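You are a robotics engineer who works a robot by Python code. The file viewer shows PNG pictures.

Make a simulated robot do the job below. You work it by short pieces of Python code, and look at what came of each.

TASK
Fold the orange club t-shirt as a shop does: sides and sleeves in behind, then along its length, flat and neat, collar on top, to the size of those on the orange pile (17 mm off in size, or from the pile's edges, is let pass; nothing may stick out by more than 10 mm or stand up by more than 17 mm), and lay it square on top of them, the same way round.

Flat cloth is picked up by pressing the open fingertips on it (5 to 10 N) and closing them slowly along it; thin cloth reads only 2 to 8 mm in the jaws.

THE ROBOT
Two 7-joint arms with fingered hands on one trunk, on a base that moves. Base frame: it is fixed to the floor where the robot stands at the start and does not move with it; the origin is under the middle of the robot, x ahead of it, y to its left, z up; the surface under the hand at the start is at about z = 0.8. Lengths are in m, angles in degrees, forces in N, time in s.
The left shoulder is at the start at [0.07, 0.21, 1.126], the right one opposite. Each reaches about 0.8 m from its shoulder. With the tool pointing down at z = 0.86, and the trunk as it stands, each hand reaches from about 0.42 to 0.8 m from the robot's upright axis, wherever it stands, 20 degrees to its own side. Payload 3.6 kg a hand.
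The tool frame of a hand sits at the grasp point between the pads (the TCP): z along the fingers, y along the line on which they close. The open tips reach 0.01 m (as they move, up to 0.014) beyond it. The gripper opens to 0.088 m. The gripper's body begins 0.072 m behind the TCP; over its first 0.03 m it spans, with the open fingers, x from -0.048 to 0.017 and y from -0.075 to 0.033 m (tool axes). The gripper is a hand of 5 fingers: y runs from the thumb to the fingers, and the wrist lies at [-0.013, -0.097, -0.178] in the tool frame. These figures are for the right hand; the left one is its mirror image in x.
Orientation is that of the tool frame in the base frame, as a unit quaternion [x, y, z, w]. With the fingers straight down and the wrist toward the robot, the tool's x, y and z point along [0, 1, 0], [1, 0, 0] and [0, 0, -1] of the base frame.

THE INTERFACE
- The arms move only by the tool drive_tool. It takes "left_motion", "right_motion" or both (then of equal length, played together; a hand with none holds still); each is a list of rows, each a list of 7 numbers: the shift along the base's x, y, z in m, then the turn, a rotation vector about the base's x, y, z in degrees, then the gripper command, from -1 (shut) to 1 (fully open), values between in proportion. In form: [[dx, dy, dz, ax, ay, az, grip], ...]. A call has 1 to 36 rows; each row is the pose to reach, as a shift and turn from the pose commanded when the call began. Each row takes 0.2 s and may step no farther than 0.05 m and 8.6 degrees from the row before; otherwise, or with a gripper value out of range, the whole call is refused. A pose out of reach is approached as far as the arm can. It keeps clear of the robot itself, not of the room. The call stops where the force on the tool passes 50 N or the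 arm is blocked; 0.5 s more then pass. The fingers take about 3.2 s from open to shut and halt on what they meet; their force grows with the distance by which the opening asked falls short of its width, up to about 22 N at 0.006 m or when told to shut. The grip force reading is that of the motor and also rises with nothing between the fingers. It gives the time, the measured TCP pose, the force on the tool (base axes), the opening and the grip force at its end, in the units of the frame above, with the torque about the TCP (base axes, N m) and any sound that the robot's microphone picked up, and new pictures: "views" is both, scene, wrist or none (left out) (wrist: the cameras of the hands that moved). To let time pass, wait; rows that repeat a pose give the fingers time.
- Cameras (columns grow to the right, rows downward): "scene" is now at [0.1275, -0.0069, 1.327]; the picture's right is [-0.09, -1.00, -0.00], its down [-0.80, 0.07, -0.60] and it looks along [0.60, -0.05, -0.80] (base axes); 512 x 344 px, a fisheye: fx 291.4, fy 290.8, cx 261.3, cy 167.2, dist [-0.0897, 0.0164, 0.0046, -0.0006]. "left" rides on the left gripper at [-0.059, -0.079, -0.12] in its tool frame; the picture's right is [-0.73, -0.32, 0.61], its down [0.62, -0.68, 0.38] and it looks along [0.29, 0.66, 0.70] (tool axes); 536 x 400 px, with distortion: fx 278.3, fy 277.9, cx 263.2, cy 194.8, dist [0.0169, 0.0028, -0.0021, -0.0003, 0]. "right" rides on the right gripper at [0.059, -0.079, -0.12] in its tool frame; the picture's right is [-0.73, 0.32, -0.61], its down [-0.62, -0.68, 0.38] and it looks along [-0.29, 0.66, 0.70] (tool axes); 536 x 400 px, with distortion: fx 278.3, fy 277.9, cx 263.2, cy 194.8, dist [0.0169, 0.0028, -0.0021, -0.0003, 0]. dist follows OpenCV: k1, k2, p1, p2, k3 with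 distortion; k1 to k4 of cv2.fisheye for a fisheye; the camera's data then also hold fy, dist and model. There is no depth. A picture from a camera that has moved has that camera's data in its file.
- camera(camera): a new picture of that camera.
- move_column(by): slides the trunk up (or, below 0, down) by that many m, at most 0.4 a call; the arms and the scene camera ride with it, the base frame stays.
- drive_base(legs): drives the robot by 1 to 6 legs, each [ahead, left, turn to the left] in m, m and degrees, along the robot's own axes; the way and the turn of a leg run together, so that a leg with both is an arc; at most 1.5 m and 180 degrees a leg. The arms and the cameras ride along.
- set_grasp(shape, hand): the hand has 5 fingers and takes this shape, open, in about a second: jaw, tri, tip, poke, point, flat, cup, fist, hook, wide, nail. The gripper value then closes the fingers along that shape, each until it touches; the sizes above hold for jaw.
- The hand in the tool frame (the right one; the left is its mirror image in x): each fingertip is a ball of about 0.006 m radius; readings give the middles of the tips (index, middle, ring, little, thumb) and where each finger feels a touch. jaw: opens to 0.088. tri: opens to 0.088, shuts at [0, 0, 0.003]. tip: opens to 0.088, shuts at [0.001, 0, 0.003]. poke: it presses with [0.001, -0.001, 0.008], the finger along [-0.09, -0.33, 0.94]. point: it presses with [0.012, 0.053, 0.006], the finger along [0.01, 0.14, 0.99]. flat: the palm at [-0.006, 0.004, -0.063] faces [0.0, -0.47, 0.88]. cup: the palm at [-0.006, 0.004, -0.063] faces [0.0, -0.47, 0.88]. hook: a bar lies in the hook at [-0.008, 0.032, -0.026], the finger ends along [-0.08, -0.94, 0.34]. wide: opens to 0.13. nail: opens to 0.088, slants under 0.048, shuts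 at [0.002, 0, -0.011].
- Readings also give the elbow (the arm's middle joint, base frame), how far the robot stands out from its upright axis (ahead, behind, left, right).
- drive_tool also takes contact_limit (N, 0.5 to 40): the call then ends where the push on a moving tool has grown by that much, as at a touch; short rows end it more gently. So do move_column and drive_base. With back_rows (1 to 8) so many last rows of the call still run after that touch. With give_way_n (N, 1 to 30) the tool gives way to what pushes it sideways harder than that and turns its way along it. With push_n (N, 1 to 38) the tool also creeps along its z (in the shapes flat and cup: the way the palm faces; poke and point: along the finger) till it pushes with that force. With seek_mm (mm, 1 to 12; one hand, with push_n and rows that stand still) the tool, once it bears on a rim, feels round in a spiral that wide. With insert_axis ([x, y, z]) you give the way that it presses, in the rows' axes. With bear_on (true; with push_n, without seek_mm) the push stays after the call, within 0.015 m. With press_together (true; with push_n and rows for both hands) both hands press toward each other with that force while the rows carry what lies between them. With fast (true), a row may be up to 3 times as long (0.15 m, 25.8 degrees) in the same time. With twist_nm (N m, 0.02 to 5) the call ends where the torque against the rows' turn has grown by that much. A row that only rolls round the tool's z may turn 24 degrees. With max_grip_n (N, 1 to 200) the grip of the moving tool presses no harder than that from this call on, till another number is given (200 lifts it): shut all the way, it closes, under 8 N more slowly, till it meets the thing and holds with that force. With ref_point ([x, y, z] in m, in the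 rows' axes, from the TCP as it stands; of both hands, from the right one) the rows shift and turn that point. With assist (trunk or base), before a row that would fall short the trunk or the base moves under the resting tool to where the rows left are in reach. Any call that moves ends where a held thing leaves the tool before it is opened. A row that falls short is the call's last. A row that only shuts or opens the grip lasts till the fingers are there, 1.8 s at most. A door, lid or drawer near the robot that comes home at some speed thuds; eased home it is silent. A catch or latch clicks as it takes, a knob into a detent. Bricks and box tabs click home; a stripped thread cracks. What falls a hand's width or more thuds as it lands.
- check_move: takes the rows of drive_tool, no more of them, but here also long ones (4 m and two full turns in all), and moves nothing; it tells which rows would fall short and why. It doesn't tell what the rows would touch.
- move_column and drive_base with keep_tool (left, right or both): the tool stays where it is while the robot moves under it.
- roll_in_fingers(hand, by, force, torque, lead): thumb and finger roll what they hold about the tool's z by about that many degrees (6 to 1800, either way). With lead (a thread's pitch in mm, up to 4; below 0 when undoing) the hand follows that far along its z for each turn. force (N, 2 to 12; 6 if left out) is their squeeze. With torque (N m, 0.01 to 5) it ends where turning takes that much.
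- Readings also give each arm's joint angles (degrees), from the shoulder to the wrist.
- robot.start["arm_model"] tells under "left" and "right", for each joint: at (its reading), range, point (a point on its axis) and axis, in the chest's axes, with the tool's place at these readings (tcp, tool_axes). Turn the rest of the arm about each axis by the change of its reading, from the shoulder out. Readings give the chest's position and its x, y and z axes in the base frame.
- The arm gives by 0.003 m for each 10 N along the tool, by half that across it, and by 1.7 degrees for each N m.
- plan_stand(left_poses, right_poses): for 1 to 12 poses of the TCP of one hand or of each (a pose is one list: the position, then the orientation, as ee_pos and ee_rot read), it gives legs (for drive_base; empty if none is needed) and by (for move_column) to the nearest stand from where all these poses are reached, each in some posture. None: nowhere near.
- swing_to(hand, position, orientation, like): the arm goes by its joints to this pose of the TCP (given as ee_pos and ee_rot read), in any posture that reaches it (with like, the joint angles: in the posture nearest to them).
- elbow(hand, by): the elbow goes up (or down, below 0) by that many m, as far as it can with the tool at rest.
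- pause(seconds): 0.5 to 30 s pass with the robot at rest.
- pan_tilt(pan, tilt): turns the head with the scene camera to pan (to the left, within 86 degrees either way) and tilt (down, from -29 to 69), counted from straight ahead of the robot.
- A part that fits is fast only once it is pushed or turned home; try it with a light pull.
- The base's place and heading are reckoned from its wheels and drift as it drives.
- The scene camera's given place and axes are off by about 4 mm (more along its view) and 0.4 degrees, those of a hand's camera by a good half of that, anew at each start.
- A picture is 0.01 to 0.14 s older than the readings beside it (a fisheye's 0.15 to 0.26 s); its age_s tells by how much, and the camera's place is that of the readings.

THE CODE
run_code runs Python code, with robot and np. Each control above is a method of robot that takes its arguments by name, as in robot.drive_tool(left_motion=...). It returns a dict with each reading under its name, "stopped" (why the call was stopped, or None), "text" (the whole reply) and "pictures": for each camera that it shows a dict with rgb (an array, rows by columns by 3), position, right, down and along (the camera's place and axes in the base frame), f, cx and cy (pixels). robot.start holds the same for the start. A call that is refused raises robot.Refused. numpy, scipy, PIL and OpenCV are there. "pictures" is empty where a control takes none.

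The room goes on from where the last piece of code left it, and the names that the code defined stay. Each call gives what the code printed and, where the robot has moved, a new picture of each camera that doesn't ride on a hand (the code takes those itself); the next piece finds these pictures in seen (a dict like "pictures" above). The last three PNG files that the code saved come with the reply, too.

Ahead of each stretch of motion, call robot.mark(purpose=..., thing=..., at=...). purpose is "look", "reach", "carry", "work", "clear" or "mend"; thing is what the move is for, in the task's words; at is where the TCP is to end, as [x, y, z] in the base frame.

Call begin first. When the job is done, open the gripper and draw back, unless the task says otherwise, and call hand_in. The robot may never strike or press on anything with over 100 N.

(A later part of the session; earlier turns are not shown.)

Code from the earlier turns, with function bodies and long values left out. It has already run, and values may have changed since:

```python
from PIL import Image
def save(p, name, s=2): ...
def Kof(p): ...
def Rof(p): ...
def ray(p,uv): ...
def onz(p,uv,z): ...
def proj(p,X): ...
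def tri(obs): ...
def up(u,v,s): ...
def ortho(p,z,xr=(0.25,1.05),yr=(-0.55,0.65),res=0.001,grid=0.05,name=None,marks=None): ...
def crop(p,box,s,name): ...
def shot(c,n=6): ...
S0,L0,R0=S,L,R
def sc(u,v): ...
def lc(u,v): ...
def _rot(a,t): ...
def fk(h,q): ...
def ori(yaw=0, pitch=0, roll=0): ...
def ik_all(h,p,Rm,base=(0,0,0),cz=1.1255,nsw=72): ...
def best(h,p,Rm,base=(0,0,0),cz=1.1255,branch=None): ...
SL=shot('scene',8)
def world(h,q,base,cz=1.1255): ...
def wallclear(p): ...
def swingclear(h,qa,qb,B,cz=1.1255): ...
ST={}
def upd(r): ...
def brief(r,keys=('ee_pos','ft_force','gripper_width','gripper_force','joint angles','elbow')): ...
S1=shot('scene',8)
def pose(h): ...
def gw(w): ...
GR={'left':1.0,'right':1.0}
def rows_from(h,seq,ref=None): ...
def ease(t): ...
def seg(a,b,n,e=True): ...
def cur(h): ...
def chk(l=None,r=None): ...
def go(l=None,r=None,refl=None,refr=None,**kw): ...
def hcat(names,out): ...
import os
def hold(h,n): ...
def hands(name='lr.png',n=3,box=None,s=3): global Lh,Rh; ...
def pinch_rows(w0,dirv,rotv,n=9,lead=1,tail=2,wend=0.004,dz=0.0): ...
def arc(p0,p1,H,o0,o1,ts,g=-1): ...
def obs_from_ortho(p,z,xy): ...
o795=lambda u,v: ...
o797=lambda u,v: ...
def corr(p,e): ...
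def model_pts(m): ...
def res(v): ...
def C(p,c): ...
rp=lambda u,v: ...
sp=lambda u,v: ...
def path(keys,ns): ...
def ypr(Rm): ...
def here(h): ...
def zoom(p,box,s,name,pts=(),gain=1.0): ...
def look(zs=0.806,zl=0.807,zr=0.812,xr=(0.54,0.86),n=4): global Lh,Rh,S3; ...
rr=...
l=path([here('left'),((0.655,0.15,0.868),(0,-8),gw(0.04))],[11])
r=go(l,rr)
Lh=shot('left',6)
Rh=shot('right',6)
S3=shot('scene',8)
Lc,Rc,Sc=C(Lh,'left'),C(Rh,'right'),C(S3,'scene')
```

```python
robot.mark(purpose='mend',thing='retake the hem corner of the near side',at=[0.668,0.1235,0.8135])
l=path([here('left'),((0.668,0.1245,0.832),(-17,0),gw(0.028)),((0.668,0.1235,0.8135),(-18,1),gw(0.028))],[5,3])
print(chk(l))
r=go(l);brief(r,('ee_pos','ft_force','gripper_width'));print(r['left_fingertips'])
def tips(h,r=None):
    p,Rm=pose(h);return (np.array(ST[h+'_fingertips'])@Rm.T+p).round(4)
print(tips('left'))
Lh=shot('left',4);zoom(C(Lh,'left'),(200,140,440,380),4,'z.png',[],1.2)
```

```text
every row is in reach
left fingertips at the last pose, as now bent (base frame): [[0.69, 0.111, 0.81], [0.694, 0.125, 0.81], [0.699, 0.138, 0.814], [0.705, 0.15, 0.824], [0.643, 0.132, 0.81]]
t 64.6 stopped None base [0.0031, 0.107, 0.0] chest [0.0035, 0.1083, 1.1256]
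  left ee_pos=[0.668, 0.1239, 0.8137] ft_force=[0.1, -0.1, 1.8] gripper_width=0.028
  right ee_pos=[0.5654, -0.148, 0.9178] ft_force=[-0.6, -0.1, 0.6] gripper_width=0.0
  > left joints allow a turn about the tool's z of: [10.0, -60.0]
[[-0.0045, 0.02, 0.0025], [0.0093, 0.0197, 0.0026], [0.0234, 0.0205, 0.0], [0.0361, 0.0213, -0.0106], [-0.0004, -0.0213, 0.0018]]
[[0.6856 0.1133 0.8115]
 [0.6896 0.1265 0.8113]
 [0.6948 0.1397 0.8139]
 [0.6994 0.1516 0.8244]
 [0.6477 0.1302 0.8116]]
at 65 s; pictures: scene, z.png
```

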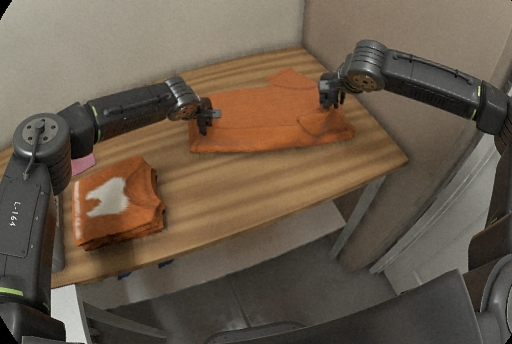

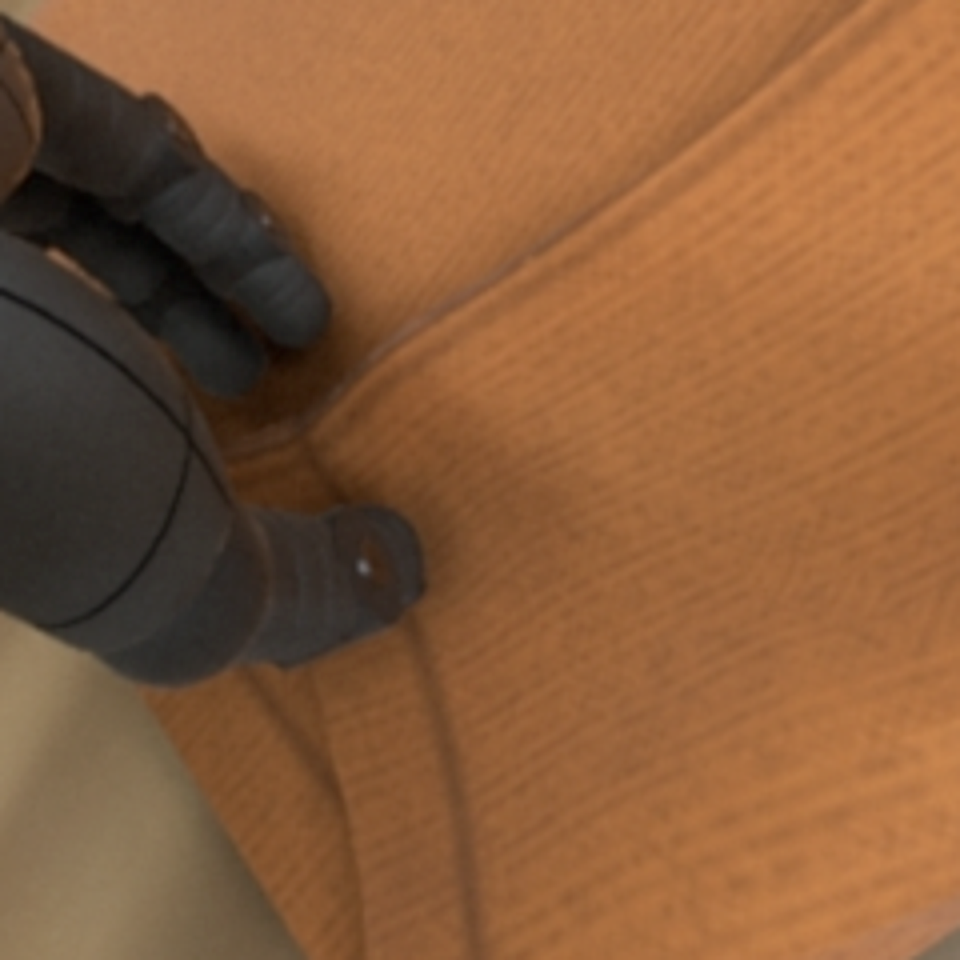

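```python
d=np.array([0.951,-0.309,0]);p0=pose('left')[0]
l=[(p0+np.array([0,0,-0.0008]),ori(-18,-1),gw(0.028))]
for i in range(1,9):
    w=0.028*(1-i/8);l.append((p0-d*(0.028-max(w,0.003))/2+np.array([0,0,-0.0008]),ori(-18,-1),gw(w)))
l+=[l[-1]]
r=go(l);brief(r,('ee_pos','ft_force','gripper_width'))
Lh=shot('left',2);zoom(C(Lh,'left'),(200,140,440,380),3,'a.png',[],1.2)
l=path([here('left'),((0.648,0.133,0.84),(-15,-3),-1)],[3])
r=go(l);brief(r,('ee_pos','ft_force','gripper_width'))
Lh=shot('left',2);zoom(C(Lh,'left'),(200,40,536,400),2,'b.png',[],1.2)
hcat(['a.png','b.png'],'ab.png');os.remove('a.png');os.remove('b.png')
S3=shot('scene',3);crop(S3,(150,50,420,230),5,'s.png')
```

```text
t 67.7 stopped None base [0.0031, 0.107, 0.0] chest [0.0037, 0.1083, 1.1255]
  left ee_pos=[0.6562, 0.1276, 0.8127] ft_force=[0.8, 0.2, 0.9] gripper_width=0.0038
  right ee_pos=[0.5656, -0.1479, 0.9178] ft_force=[-0.7, -0.3, 0.7] gripper_width=0.0
  > left joints allow a turn about the tool's z of: [50.0, -70.0]
t 70.5 stopped None base [0.0031, 0.107, 0.0] chest [0.0036, 0.1083, 1.1255]
  left ee_pos=[0.6477, 0.1327, 0.8401] ft_force=[0.3, 0.1, -0.2] gripper_width=0.0036
  right ee_pos=[0.5656, -0.1479, 0.9178] ft_force=[-0.5, 0.0, 0.5] gripper_width=0.0
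  > left joints allow a turn about the tool's z of: [60.0, -70.0]
at 71 s; pictures: scene, ab.png, s.png
```

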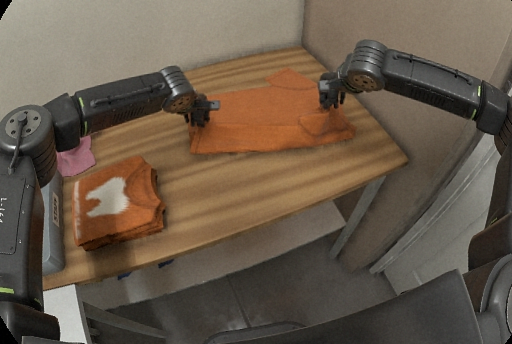

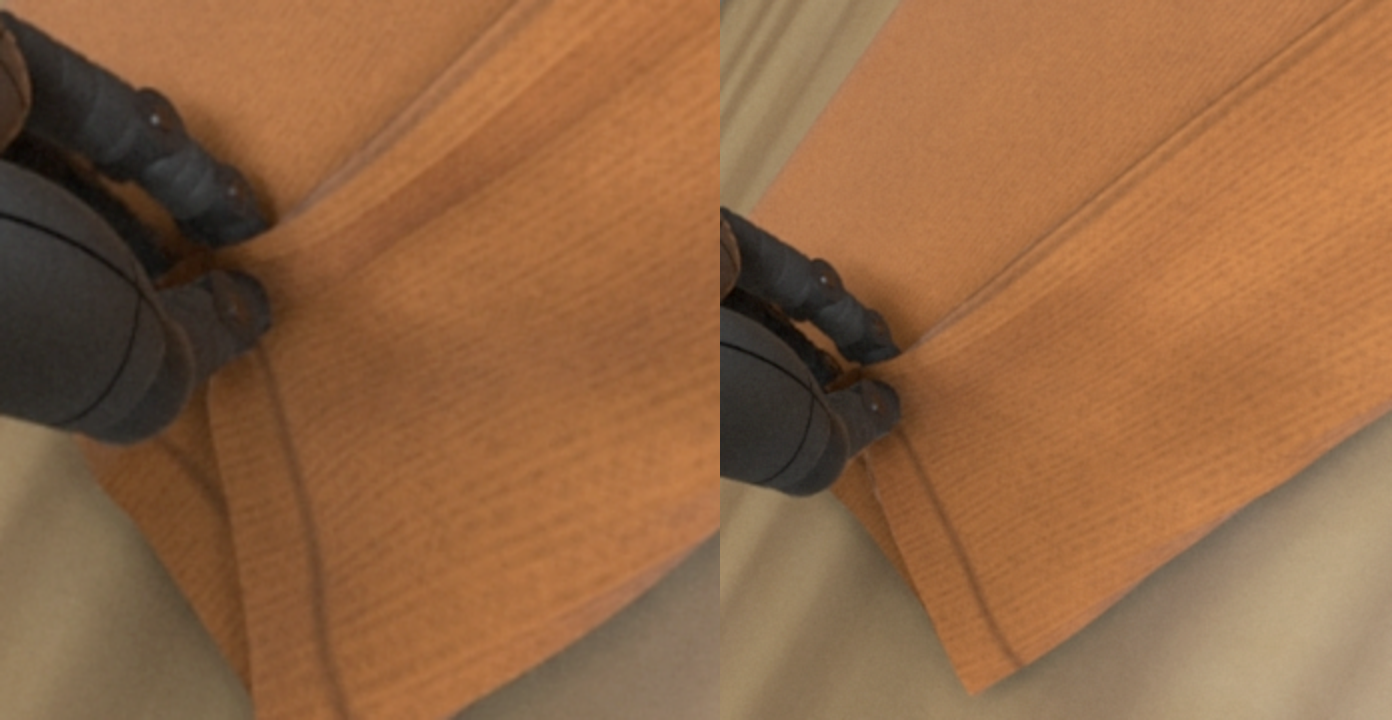

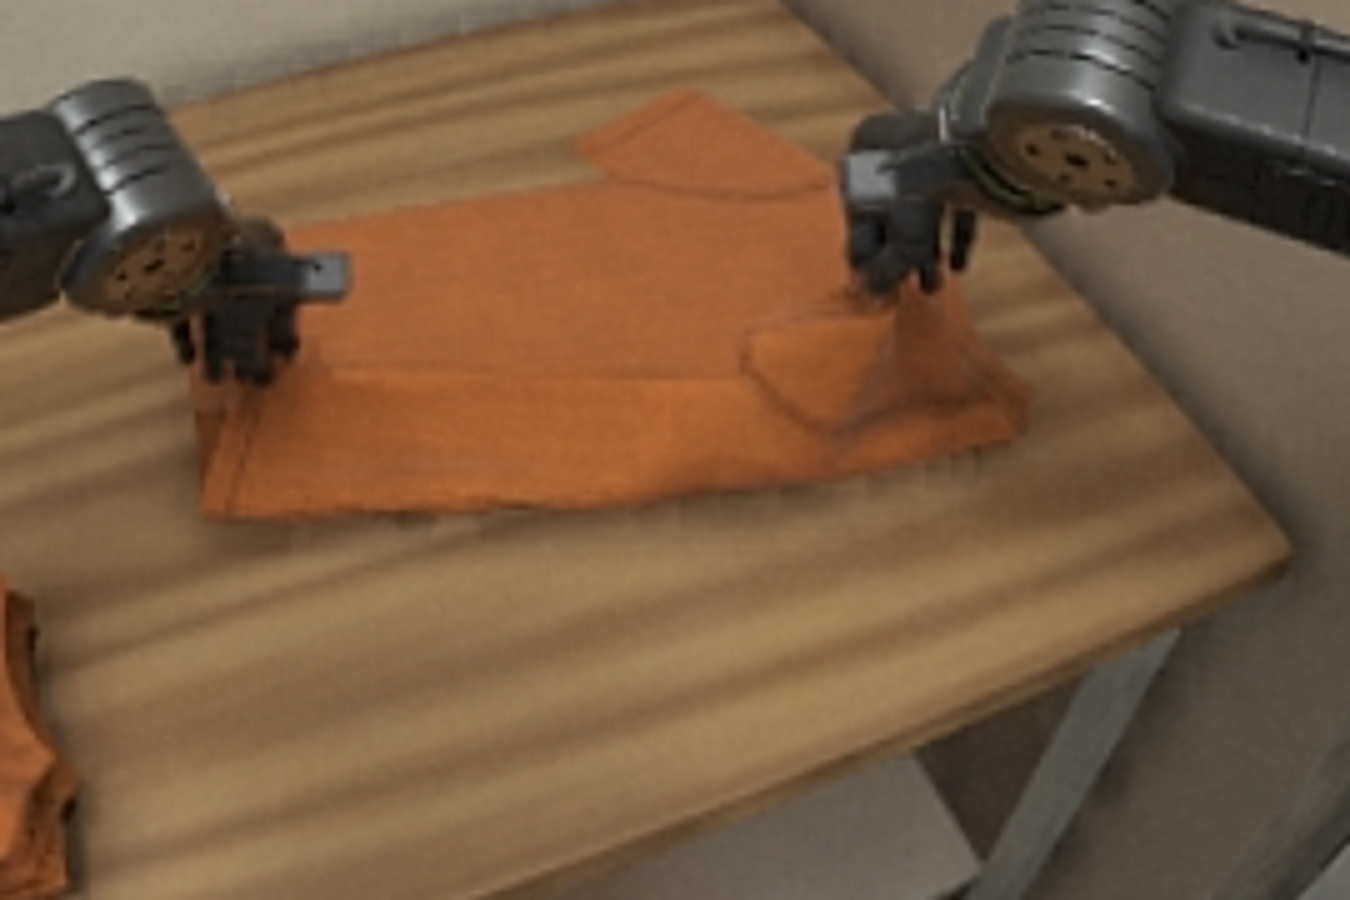

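```python
robot.mark(purpose='mend',thing='lay the near side of the orange t-shirt anew',at=[0.672,-0.158,0.83])
l=path([here('left'),((0.615,0.145,0.860),(-8,-5),-1),((0.582,0.152,0.860),(-2,-6),-1),((0.604,0.155,0.842),(0,-12),-1),((0.615,0.155,0.823),(0,-15),-1)],[3,3,5,4])
rr=path([here('right'),((0.566,-0.149,0.919),(0,0),-1),((0.575,-0.150,0.921),(0,0),-1),((0.645,-0.156,0.888),(0,-8),-1),((0.672,-0.158,0.832),(0,-14),-1)],[3,3,5,4])
print(chk(l,rr))
r=go(l,rr);brief(r,('ee_pos','gripper_width'))
look()
```

```text
every row is in reach
left fingertips at the last pose, as now bent (base frame): [[0.622, 0.146, 0.817], [0.62, 0.164, 0.819], [0.616, 0.178, 0.821], [0.621, 0.191, 0.832], [0.616, 0.152, 0.824]]
right fingertips at the last pose, as now bent (base frame): [[0.681, -0.153, 0.825], [0.676, -0.166, 0.828], [0.672, -0.181, 0.832], [0.675, -0.194, 0.842], [0.675, -0.156, 0.832]]
t 74.6 stopped None base [0.0031, 0.107, 0.0] chest [0.0041, 0.1086, 1.1282]
  left ee_pos=[0.6146, 0.1555, 0.823] gripper_width=0.0036
  right ee_pos=[0.672, -0.1581, 0.8319] gripper_width=0.0
  > left joints allow a turn about the tool's z of: [70.0, -50.0]
  > right joints allow a turn about the tool's z of: [60.0, -30.0]
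at 75 s; pictures: scene, oh.png, os.png
```

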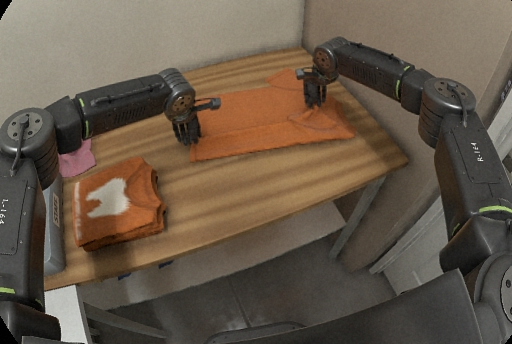

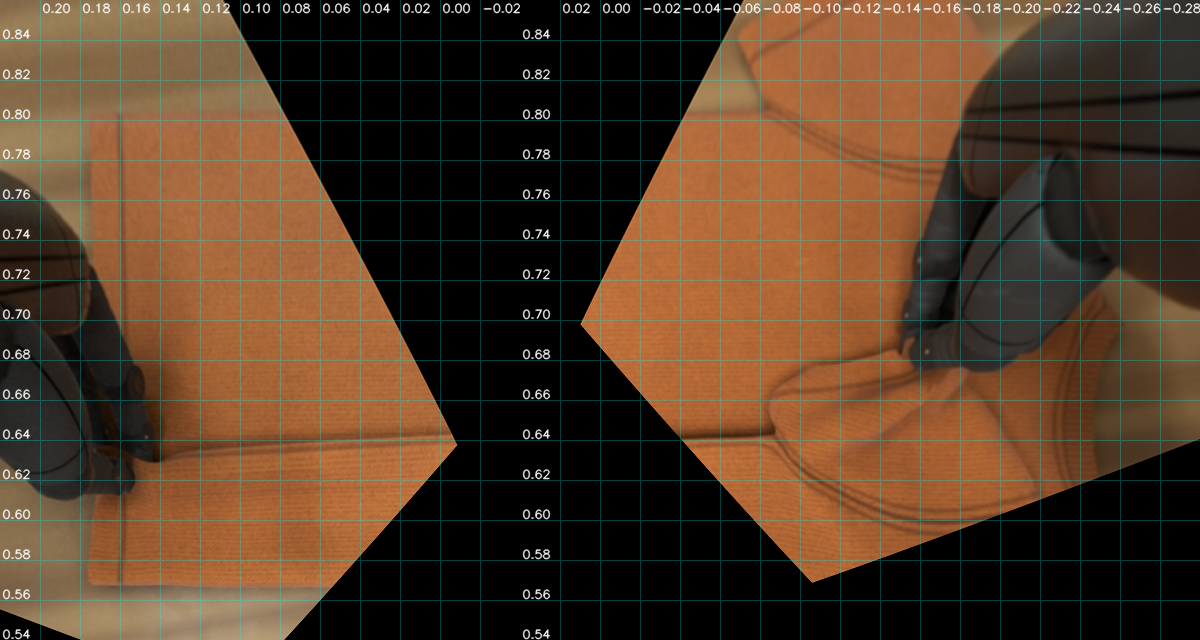

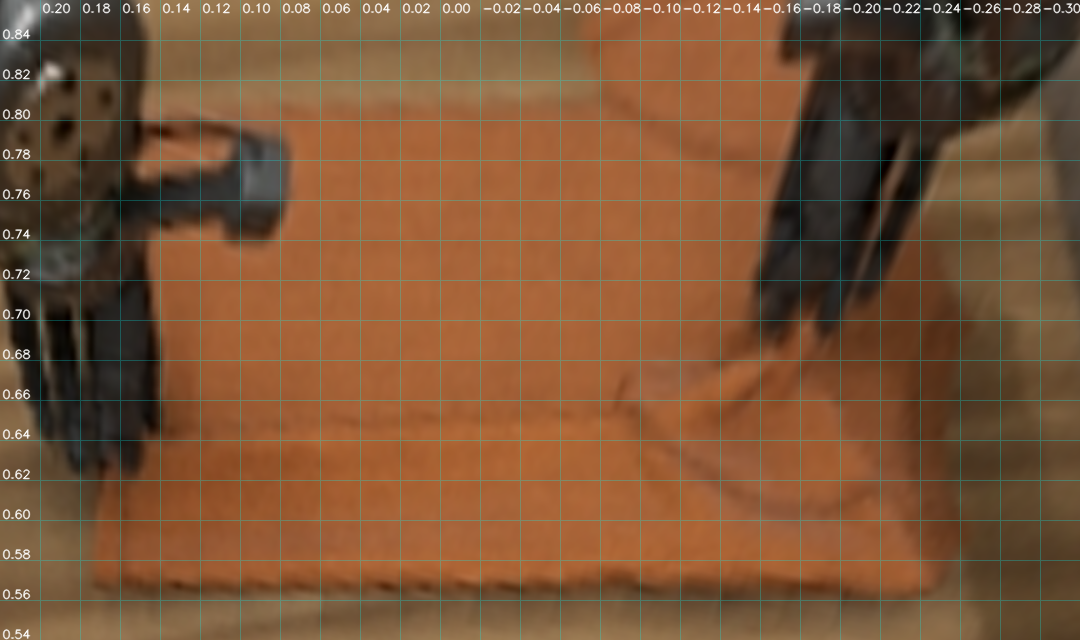

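```python
robot.mark(purpose='clear',thing='near side of the orange t-shirt',at=[0.70,-0.158,0.87])
l=path([here('left'),((0.609,0.155,0.821),(0,-14),-1)],[2])
rr=path([here('right'),((0.672,-0.158,0.826),(0,-14),-1)],[2])
l+=seg(l[-1],((0.616,0.155,0.823),ori(0,-14),gw(0.03)),5,False)
rr+=seg(rr[-1],((0.680,-0.158,0.827),ori(0,-14),gw(0.03)),5,False)
r=go(l,rr);brief(r,('ee_pos','gripper_width'))
hands('a.png',n=2,s=2,box=(170,110,536,400))
l=path([here('left'),((0.626,0.155,0.848),(0,-10),GR['left']),((0.65,0.155,0.875),(0,-3),GR['left'])],[3,3])
rr=path([here('right'),((0.694,-0.158,0.85),(0,-8),GR['right']),((0.715,-0.158,0.878),(0,2),GR['right'])],[3,3])
r=go(l,rr);brief(r,('ee_pos','gripper_width'))
hands('lr.png',n=3,s=1.6,box=(0,0,536,400))
S3=shot('scene',5);crop(S3,(150,50,420,230),5,'s.png')
```

```text
t 76.8 stopped None base [0.0031, 0.107, 0.0] chest [0.0042, 0.1087, 1.1282]
  left ee_pos=[0.6165, 0.1554, 0.8231] gripper_width=0.0298
  right ee_pos=[0.6806, -0.1575, 0.8272] gripper_width=0.03
  > left joints allow a turn about the tool's z of: [80.0, -50.0]
  > right joints allow a turn about the tool's z of: [50.0, -30.0]
t 78.5 stopped None base [0.0031, 0.107, 0.0] chest [0.004, 0.1085, 1.1262]
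  left ee_pos=[0.6498, 0.1547, 0.8749] gripper_width=0.0298
  right ee_pos=[0.7144, -0.1584, 0.8779] gripper_width=0.0302
  > left joints allow a turn about the tool's z of: [80.0, -60.0]
  > right joints allow a turn about the tool's z of: [70.0, -40.0]
at 79 s; pictures: scene, a.png, lr.png, s.png
```

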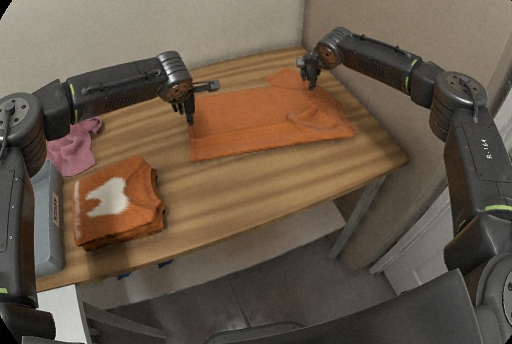

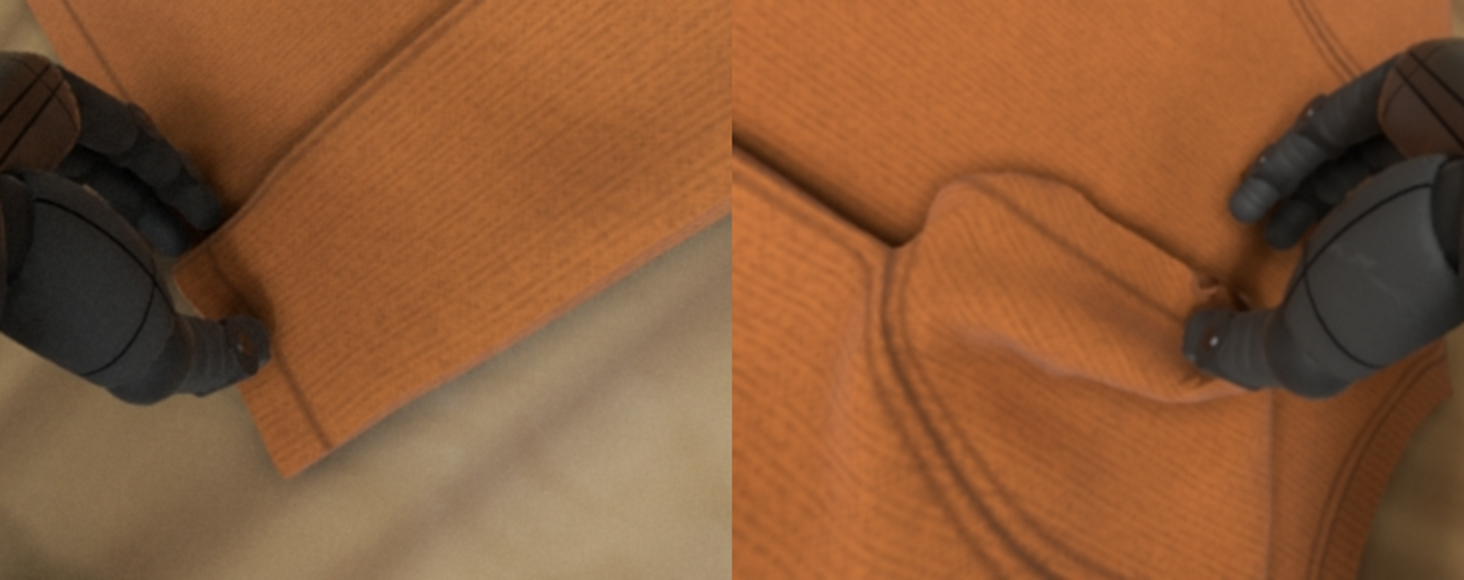

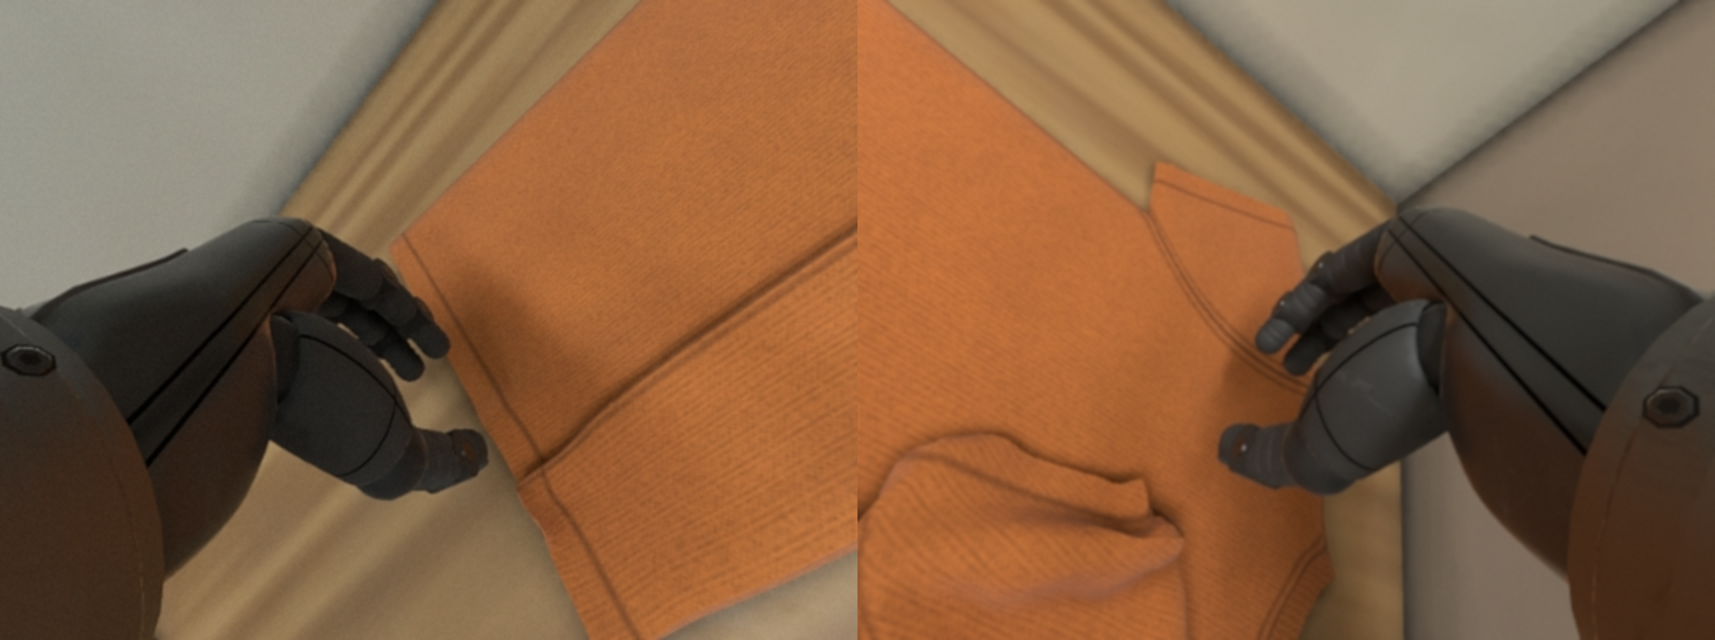

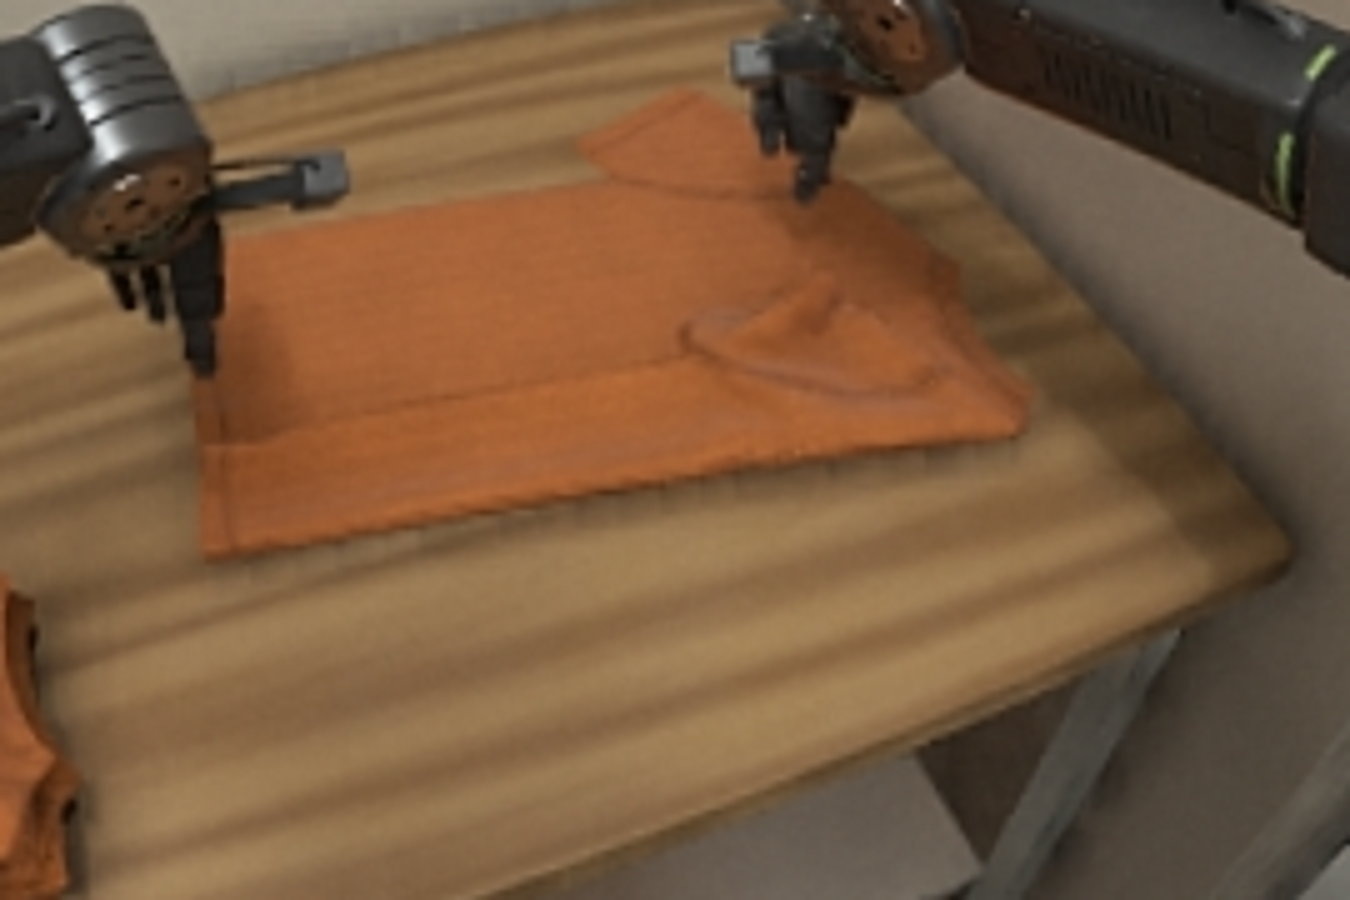

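```python
Rh=shot('right',8);S3=shot('scene',12);Lh=shot('left',6)
Rc,Sc,Lc=C(Rh,'right'),C(S3,'scene'),C(Lh,'left')
Rprev=Rc
def stretch(name):
    im=np.array(Image.open(name)).astype(float);g=im.mean(2);lo,hi=np.percentile(g,[0.5,99.5]);Image.fromarray((np.clip((g-lo)/(hi-lo),0,1)*255).astype(np.uint8)).convert('RGB').save(name)
ortho(Rc,0.815,xr=(0.55,0.75),yr=(-0.28,-0.04),res=0.0003,grid=0.02,name='a.png')
ortho(Sc,0.815,xr=(0.55,0.75),yr=(-0.28,-0.04),res=0.0003,grid=0.02,name='b.png')
hcat(['a.png','b.png'],'o.png');os.remove('a.png');os.remove('b.png')
ortho(Sc,0.803,xr=(0.52,0.94),yr=(-0.32,0.22),res=0.0005,grid=0.02,name='os.png')
print(Rc['position'],Sc['position'])
```

```text
[ 0.63082964 -0.09795496  0.99745681] [0.12890226 0.09427261 1.33182933]
at 79 s; pictures: o.png, os.png
```

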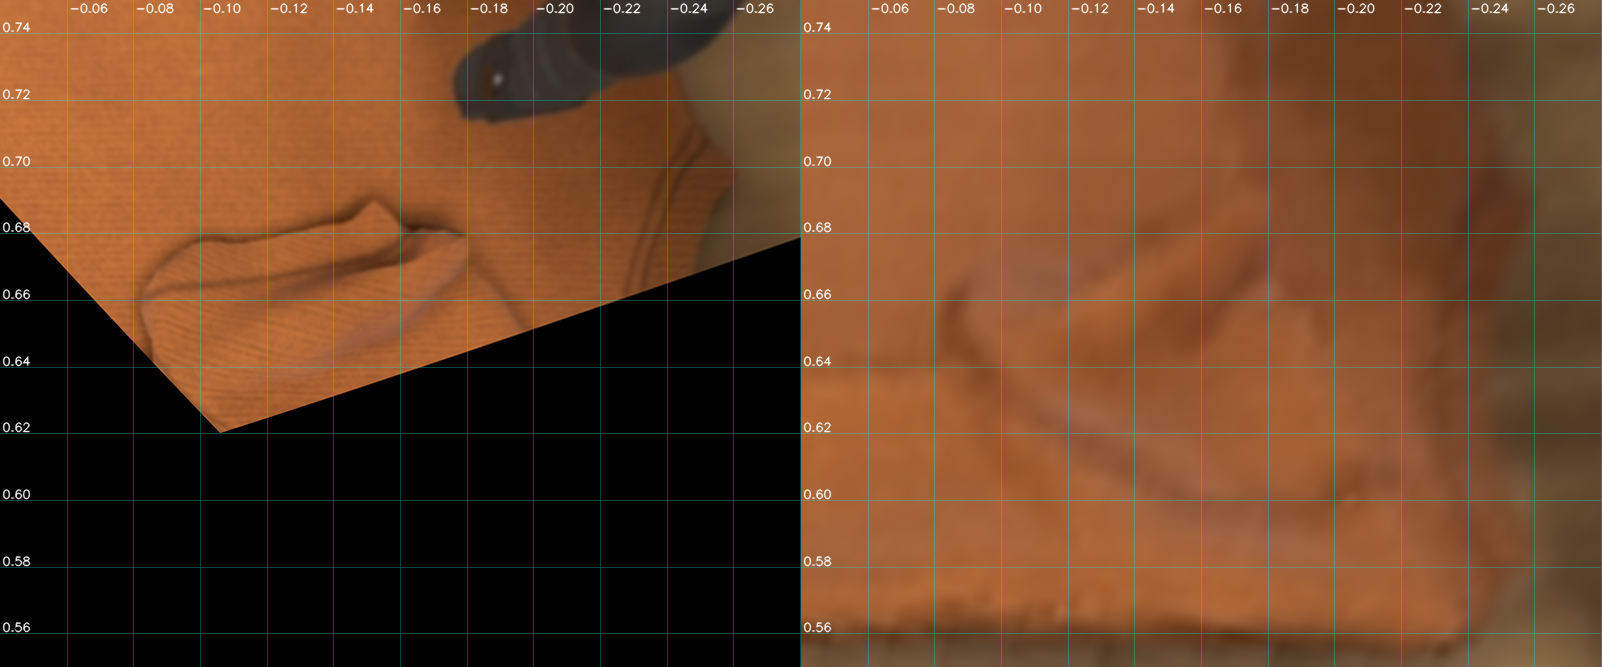

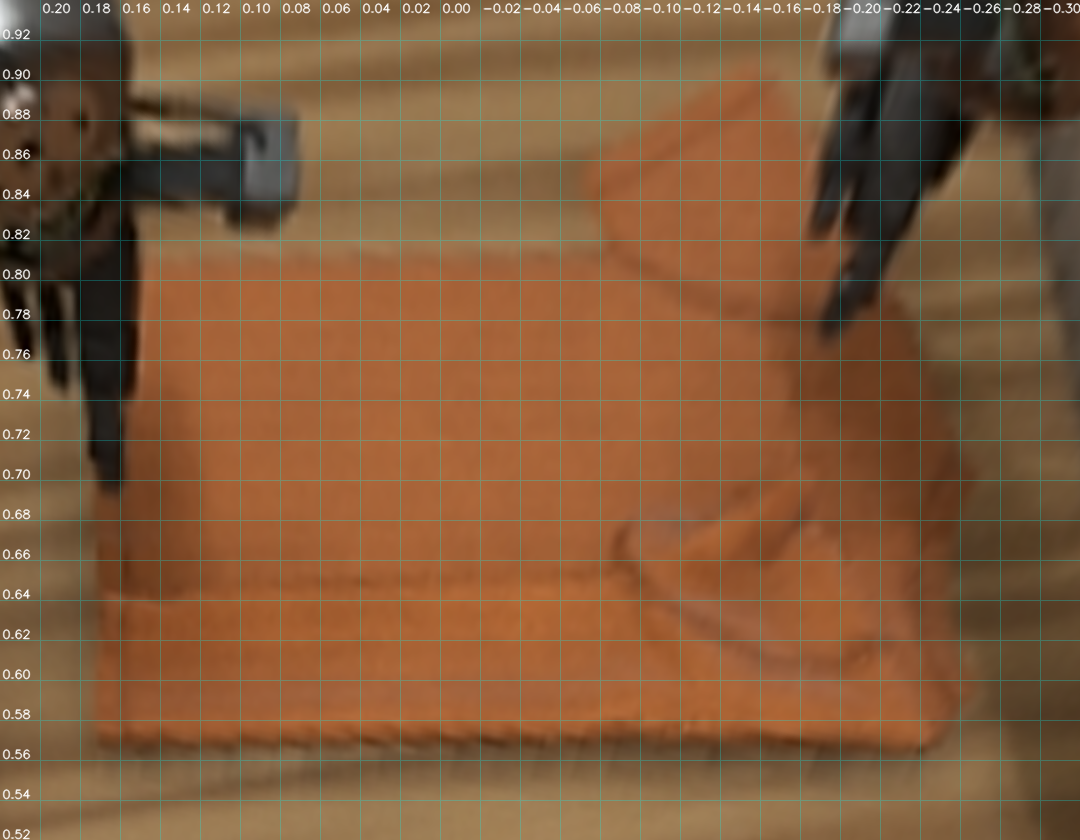

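```python
zoom(Rc,(0,240,260,400),6,'z.png',[],1.0)
zoom(Sc,(280,95,350,142),18,'z2.png');stretch('z2.png')
```

```text
at 79 s; pictures: z.png, z2.png
```

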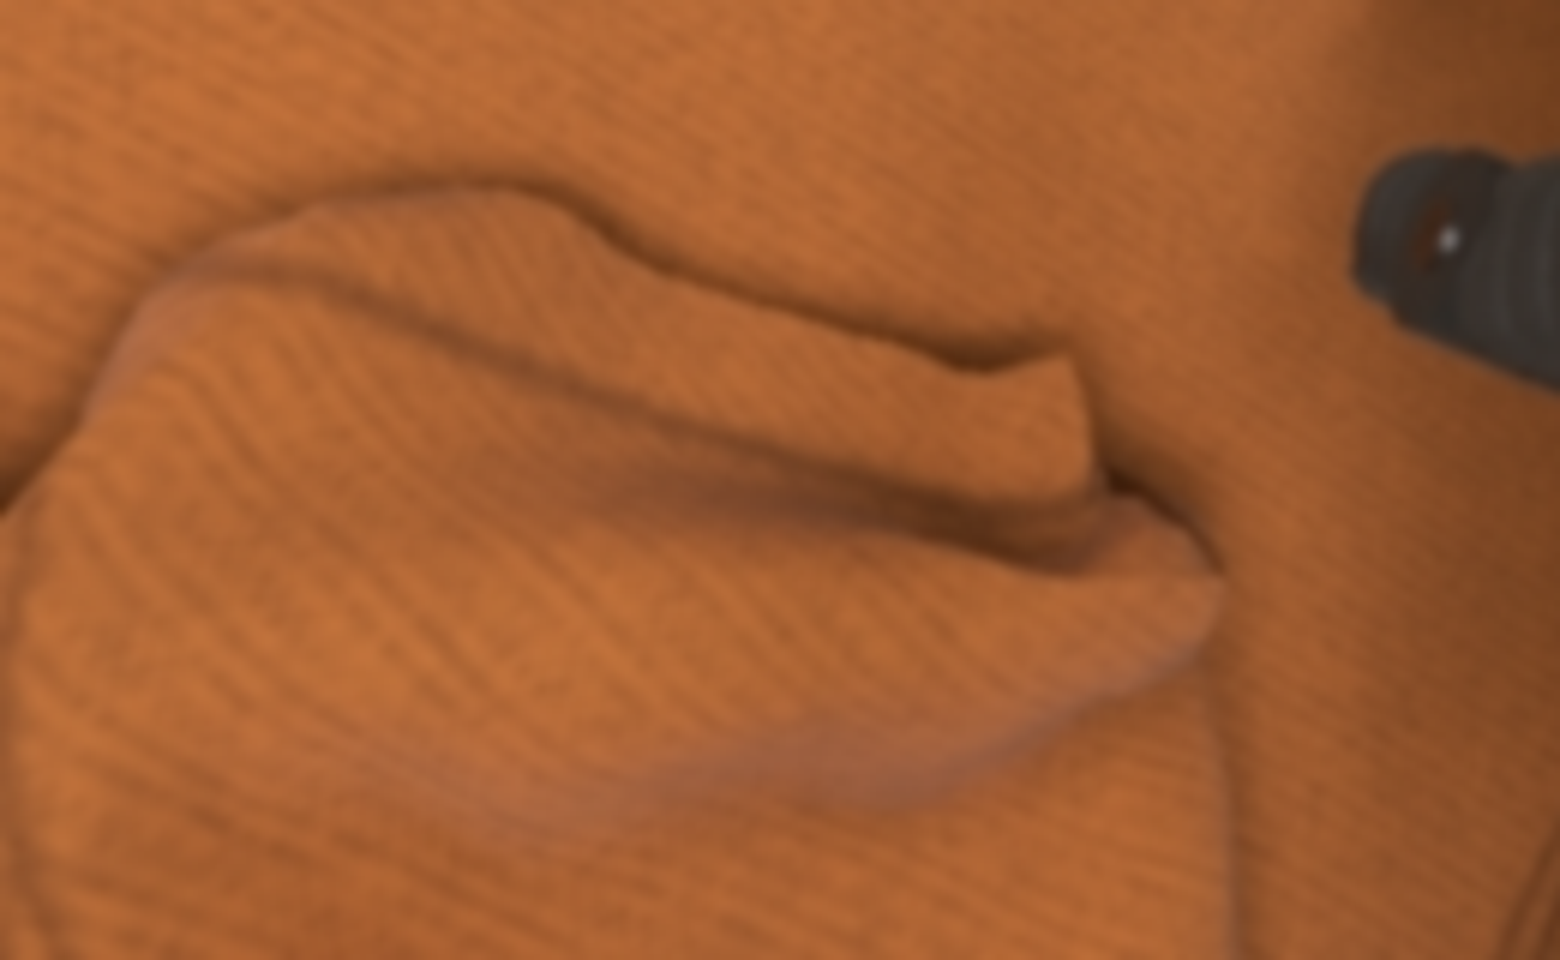

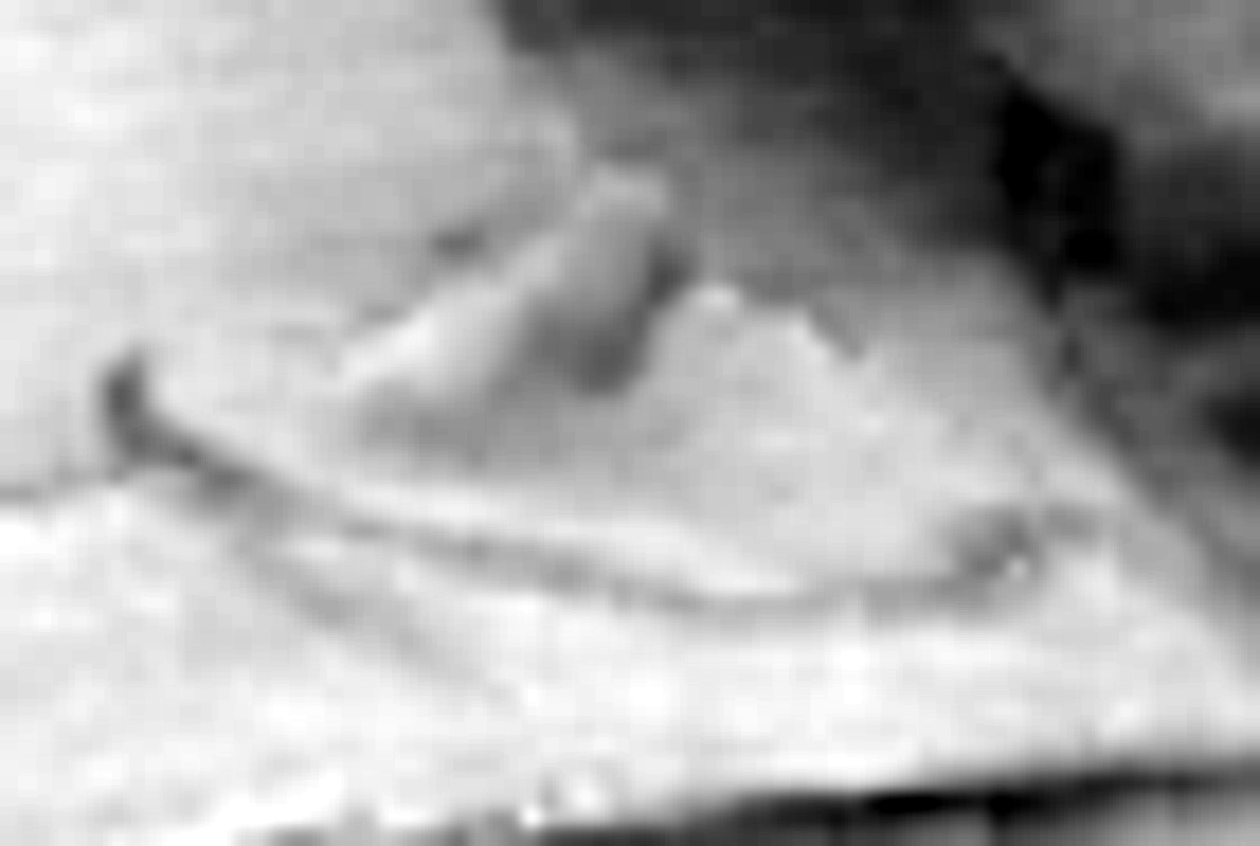

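```python
rp=lambda u,v:((u+.5)/6-.5,(v+.5)/6-.5+240)
sp=lambda u,v:((u+.5)/18-.5+280,(v+.5)/18-.5+95)
print('peak',tri([(Rc,rp(1215,578)),(Sc,sp(655,180))]))
print('valley',tri([(Rc,rp(950,530)),(Sc,sp(460,240))]))
print('armpit',tri([(Rc,rp(75,430)),(Sc,sp(130,440))]))
for z in (0.805,0.81,0.815): print(onz(Rc,rp(1065,355),z).round(4),onz(Rc,rp(1110,490),z).round(4),onz(Rc,rp(800,320),z).round(4))
```

```text
peak (array([ 0.6749, -0.1724,  0.8294]), [0.0003, 0.0003])
valley (array([ 0.668 , -0.1429,  0.8282]), [0.0034, 0.0034])
armpit (array([ 0.6481, -0.0847,  0.815 ]), [0.0007, 0.0007])
[[ 0.6931 -0.1548  0.805 ]] [[ 0.6835 -0.1668  0.805 ]] [[ 0.6825 -0.128   0.805 ]]
[[ 0.6915 -0.1533  0.81  ]] [[ 0.6822 -0.165   0.81  ]] [[ 0.6811 -0.1272  0.81  ]]
[[ 0.6899 -0.1518  0.815 ]] [[ 0.6808 -0.1633  0.815 ]] [[ 0.6798 -0.1264  0.815 ]]
at 79 s; pictures: none, as the robot has not moved
```

```python
robot.mark(purpose='work',thing='smooth the near sleeve flat',at=[0.695,-0.141,0.822])
o=(15,-13);off=ori(*o)@np.array([-0.009,0.021,0.003]);g=GR['right']
f0=np.array([0.640,-0.171,0.8195]);f1=np.array([0.716,-0.143,0.8145])
rr=path([here('right'),(f0-off+[0.012,0,0.035],(11,-10),g),(f0-off,o,g),((f0+f1)/2-off+[0,0,-0.0005],o,g),(f1-off,o,g),(f1-off+[0.005,0.002,0.04],(8,-3),g)],[5,3,4,4,3])
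print(chk(None,rr))
r=go(None,rr);brief(r,('ee_pos','gripper_width','elbow'))
Rh=shot('right',4);S3=shot('scene',8);Rc,Sc=C(Rh,'right'),C(S3,'scene')
save(Rh,'r.png',2);crop(S3,(150,50,420,230),5,'s.png')
ortho(Sc,0.803,xr=(0.52,0.94),yr=(-0.32,0.22),res=0.0005,grid=0.02,name='os.png');
```

```text
every row is in reach
right fingertips at the last pose, as now bent (base frame): [[0.72, -0.129, 0.858], [0.722, -0.144, 0.858], [0.724, -0.157, 0.861], [0.728, -0.169, 0.871], [0.679, -0.14, 0.861]]
t 83.1 stopped None base [0.0031, 0.107, 0.0] chest [0.0043, 0.1087, 1.1252]
  left ee_pos=[0.65, 0.1547, 0.8746] gripper_width=0.0298 elbow=[0.372, 0.372, 1.155]
  right ee_pos=[0.7003, -0.1369, 0.8615] gripper_width=0.0294 elbow=[0.339, -0.25, 1.109]
  > right joints allow a turn about the tool's z of: [70.0, -40.0]
at 83 s; pictures: scene, r.png, s.png, os.png
```

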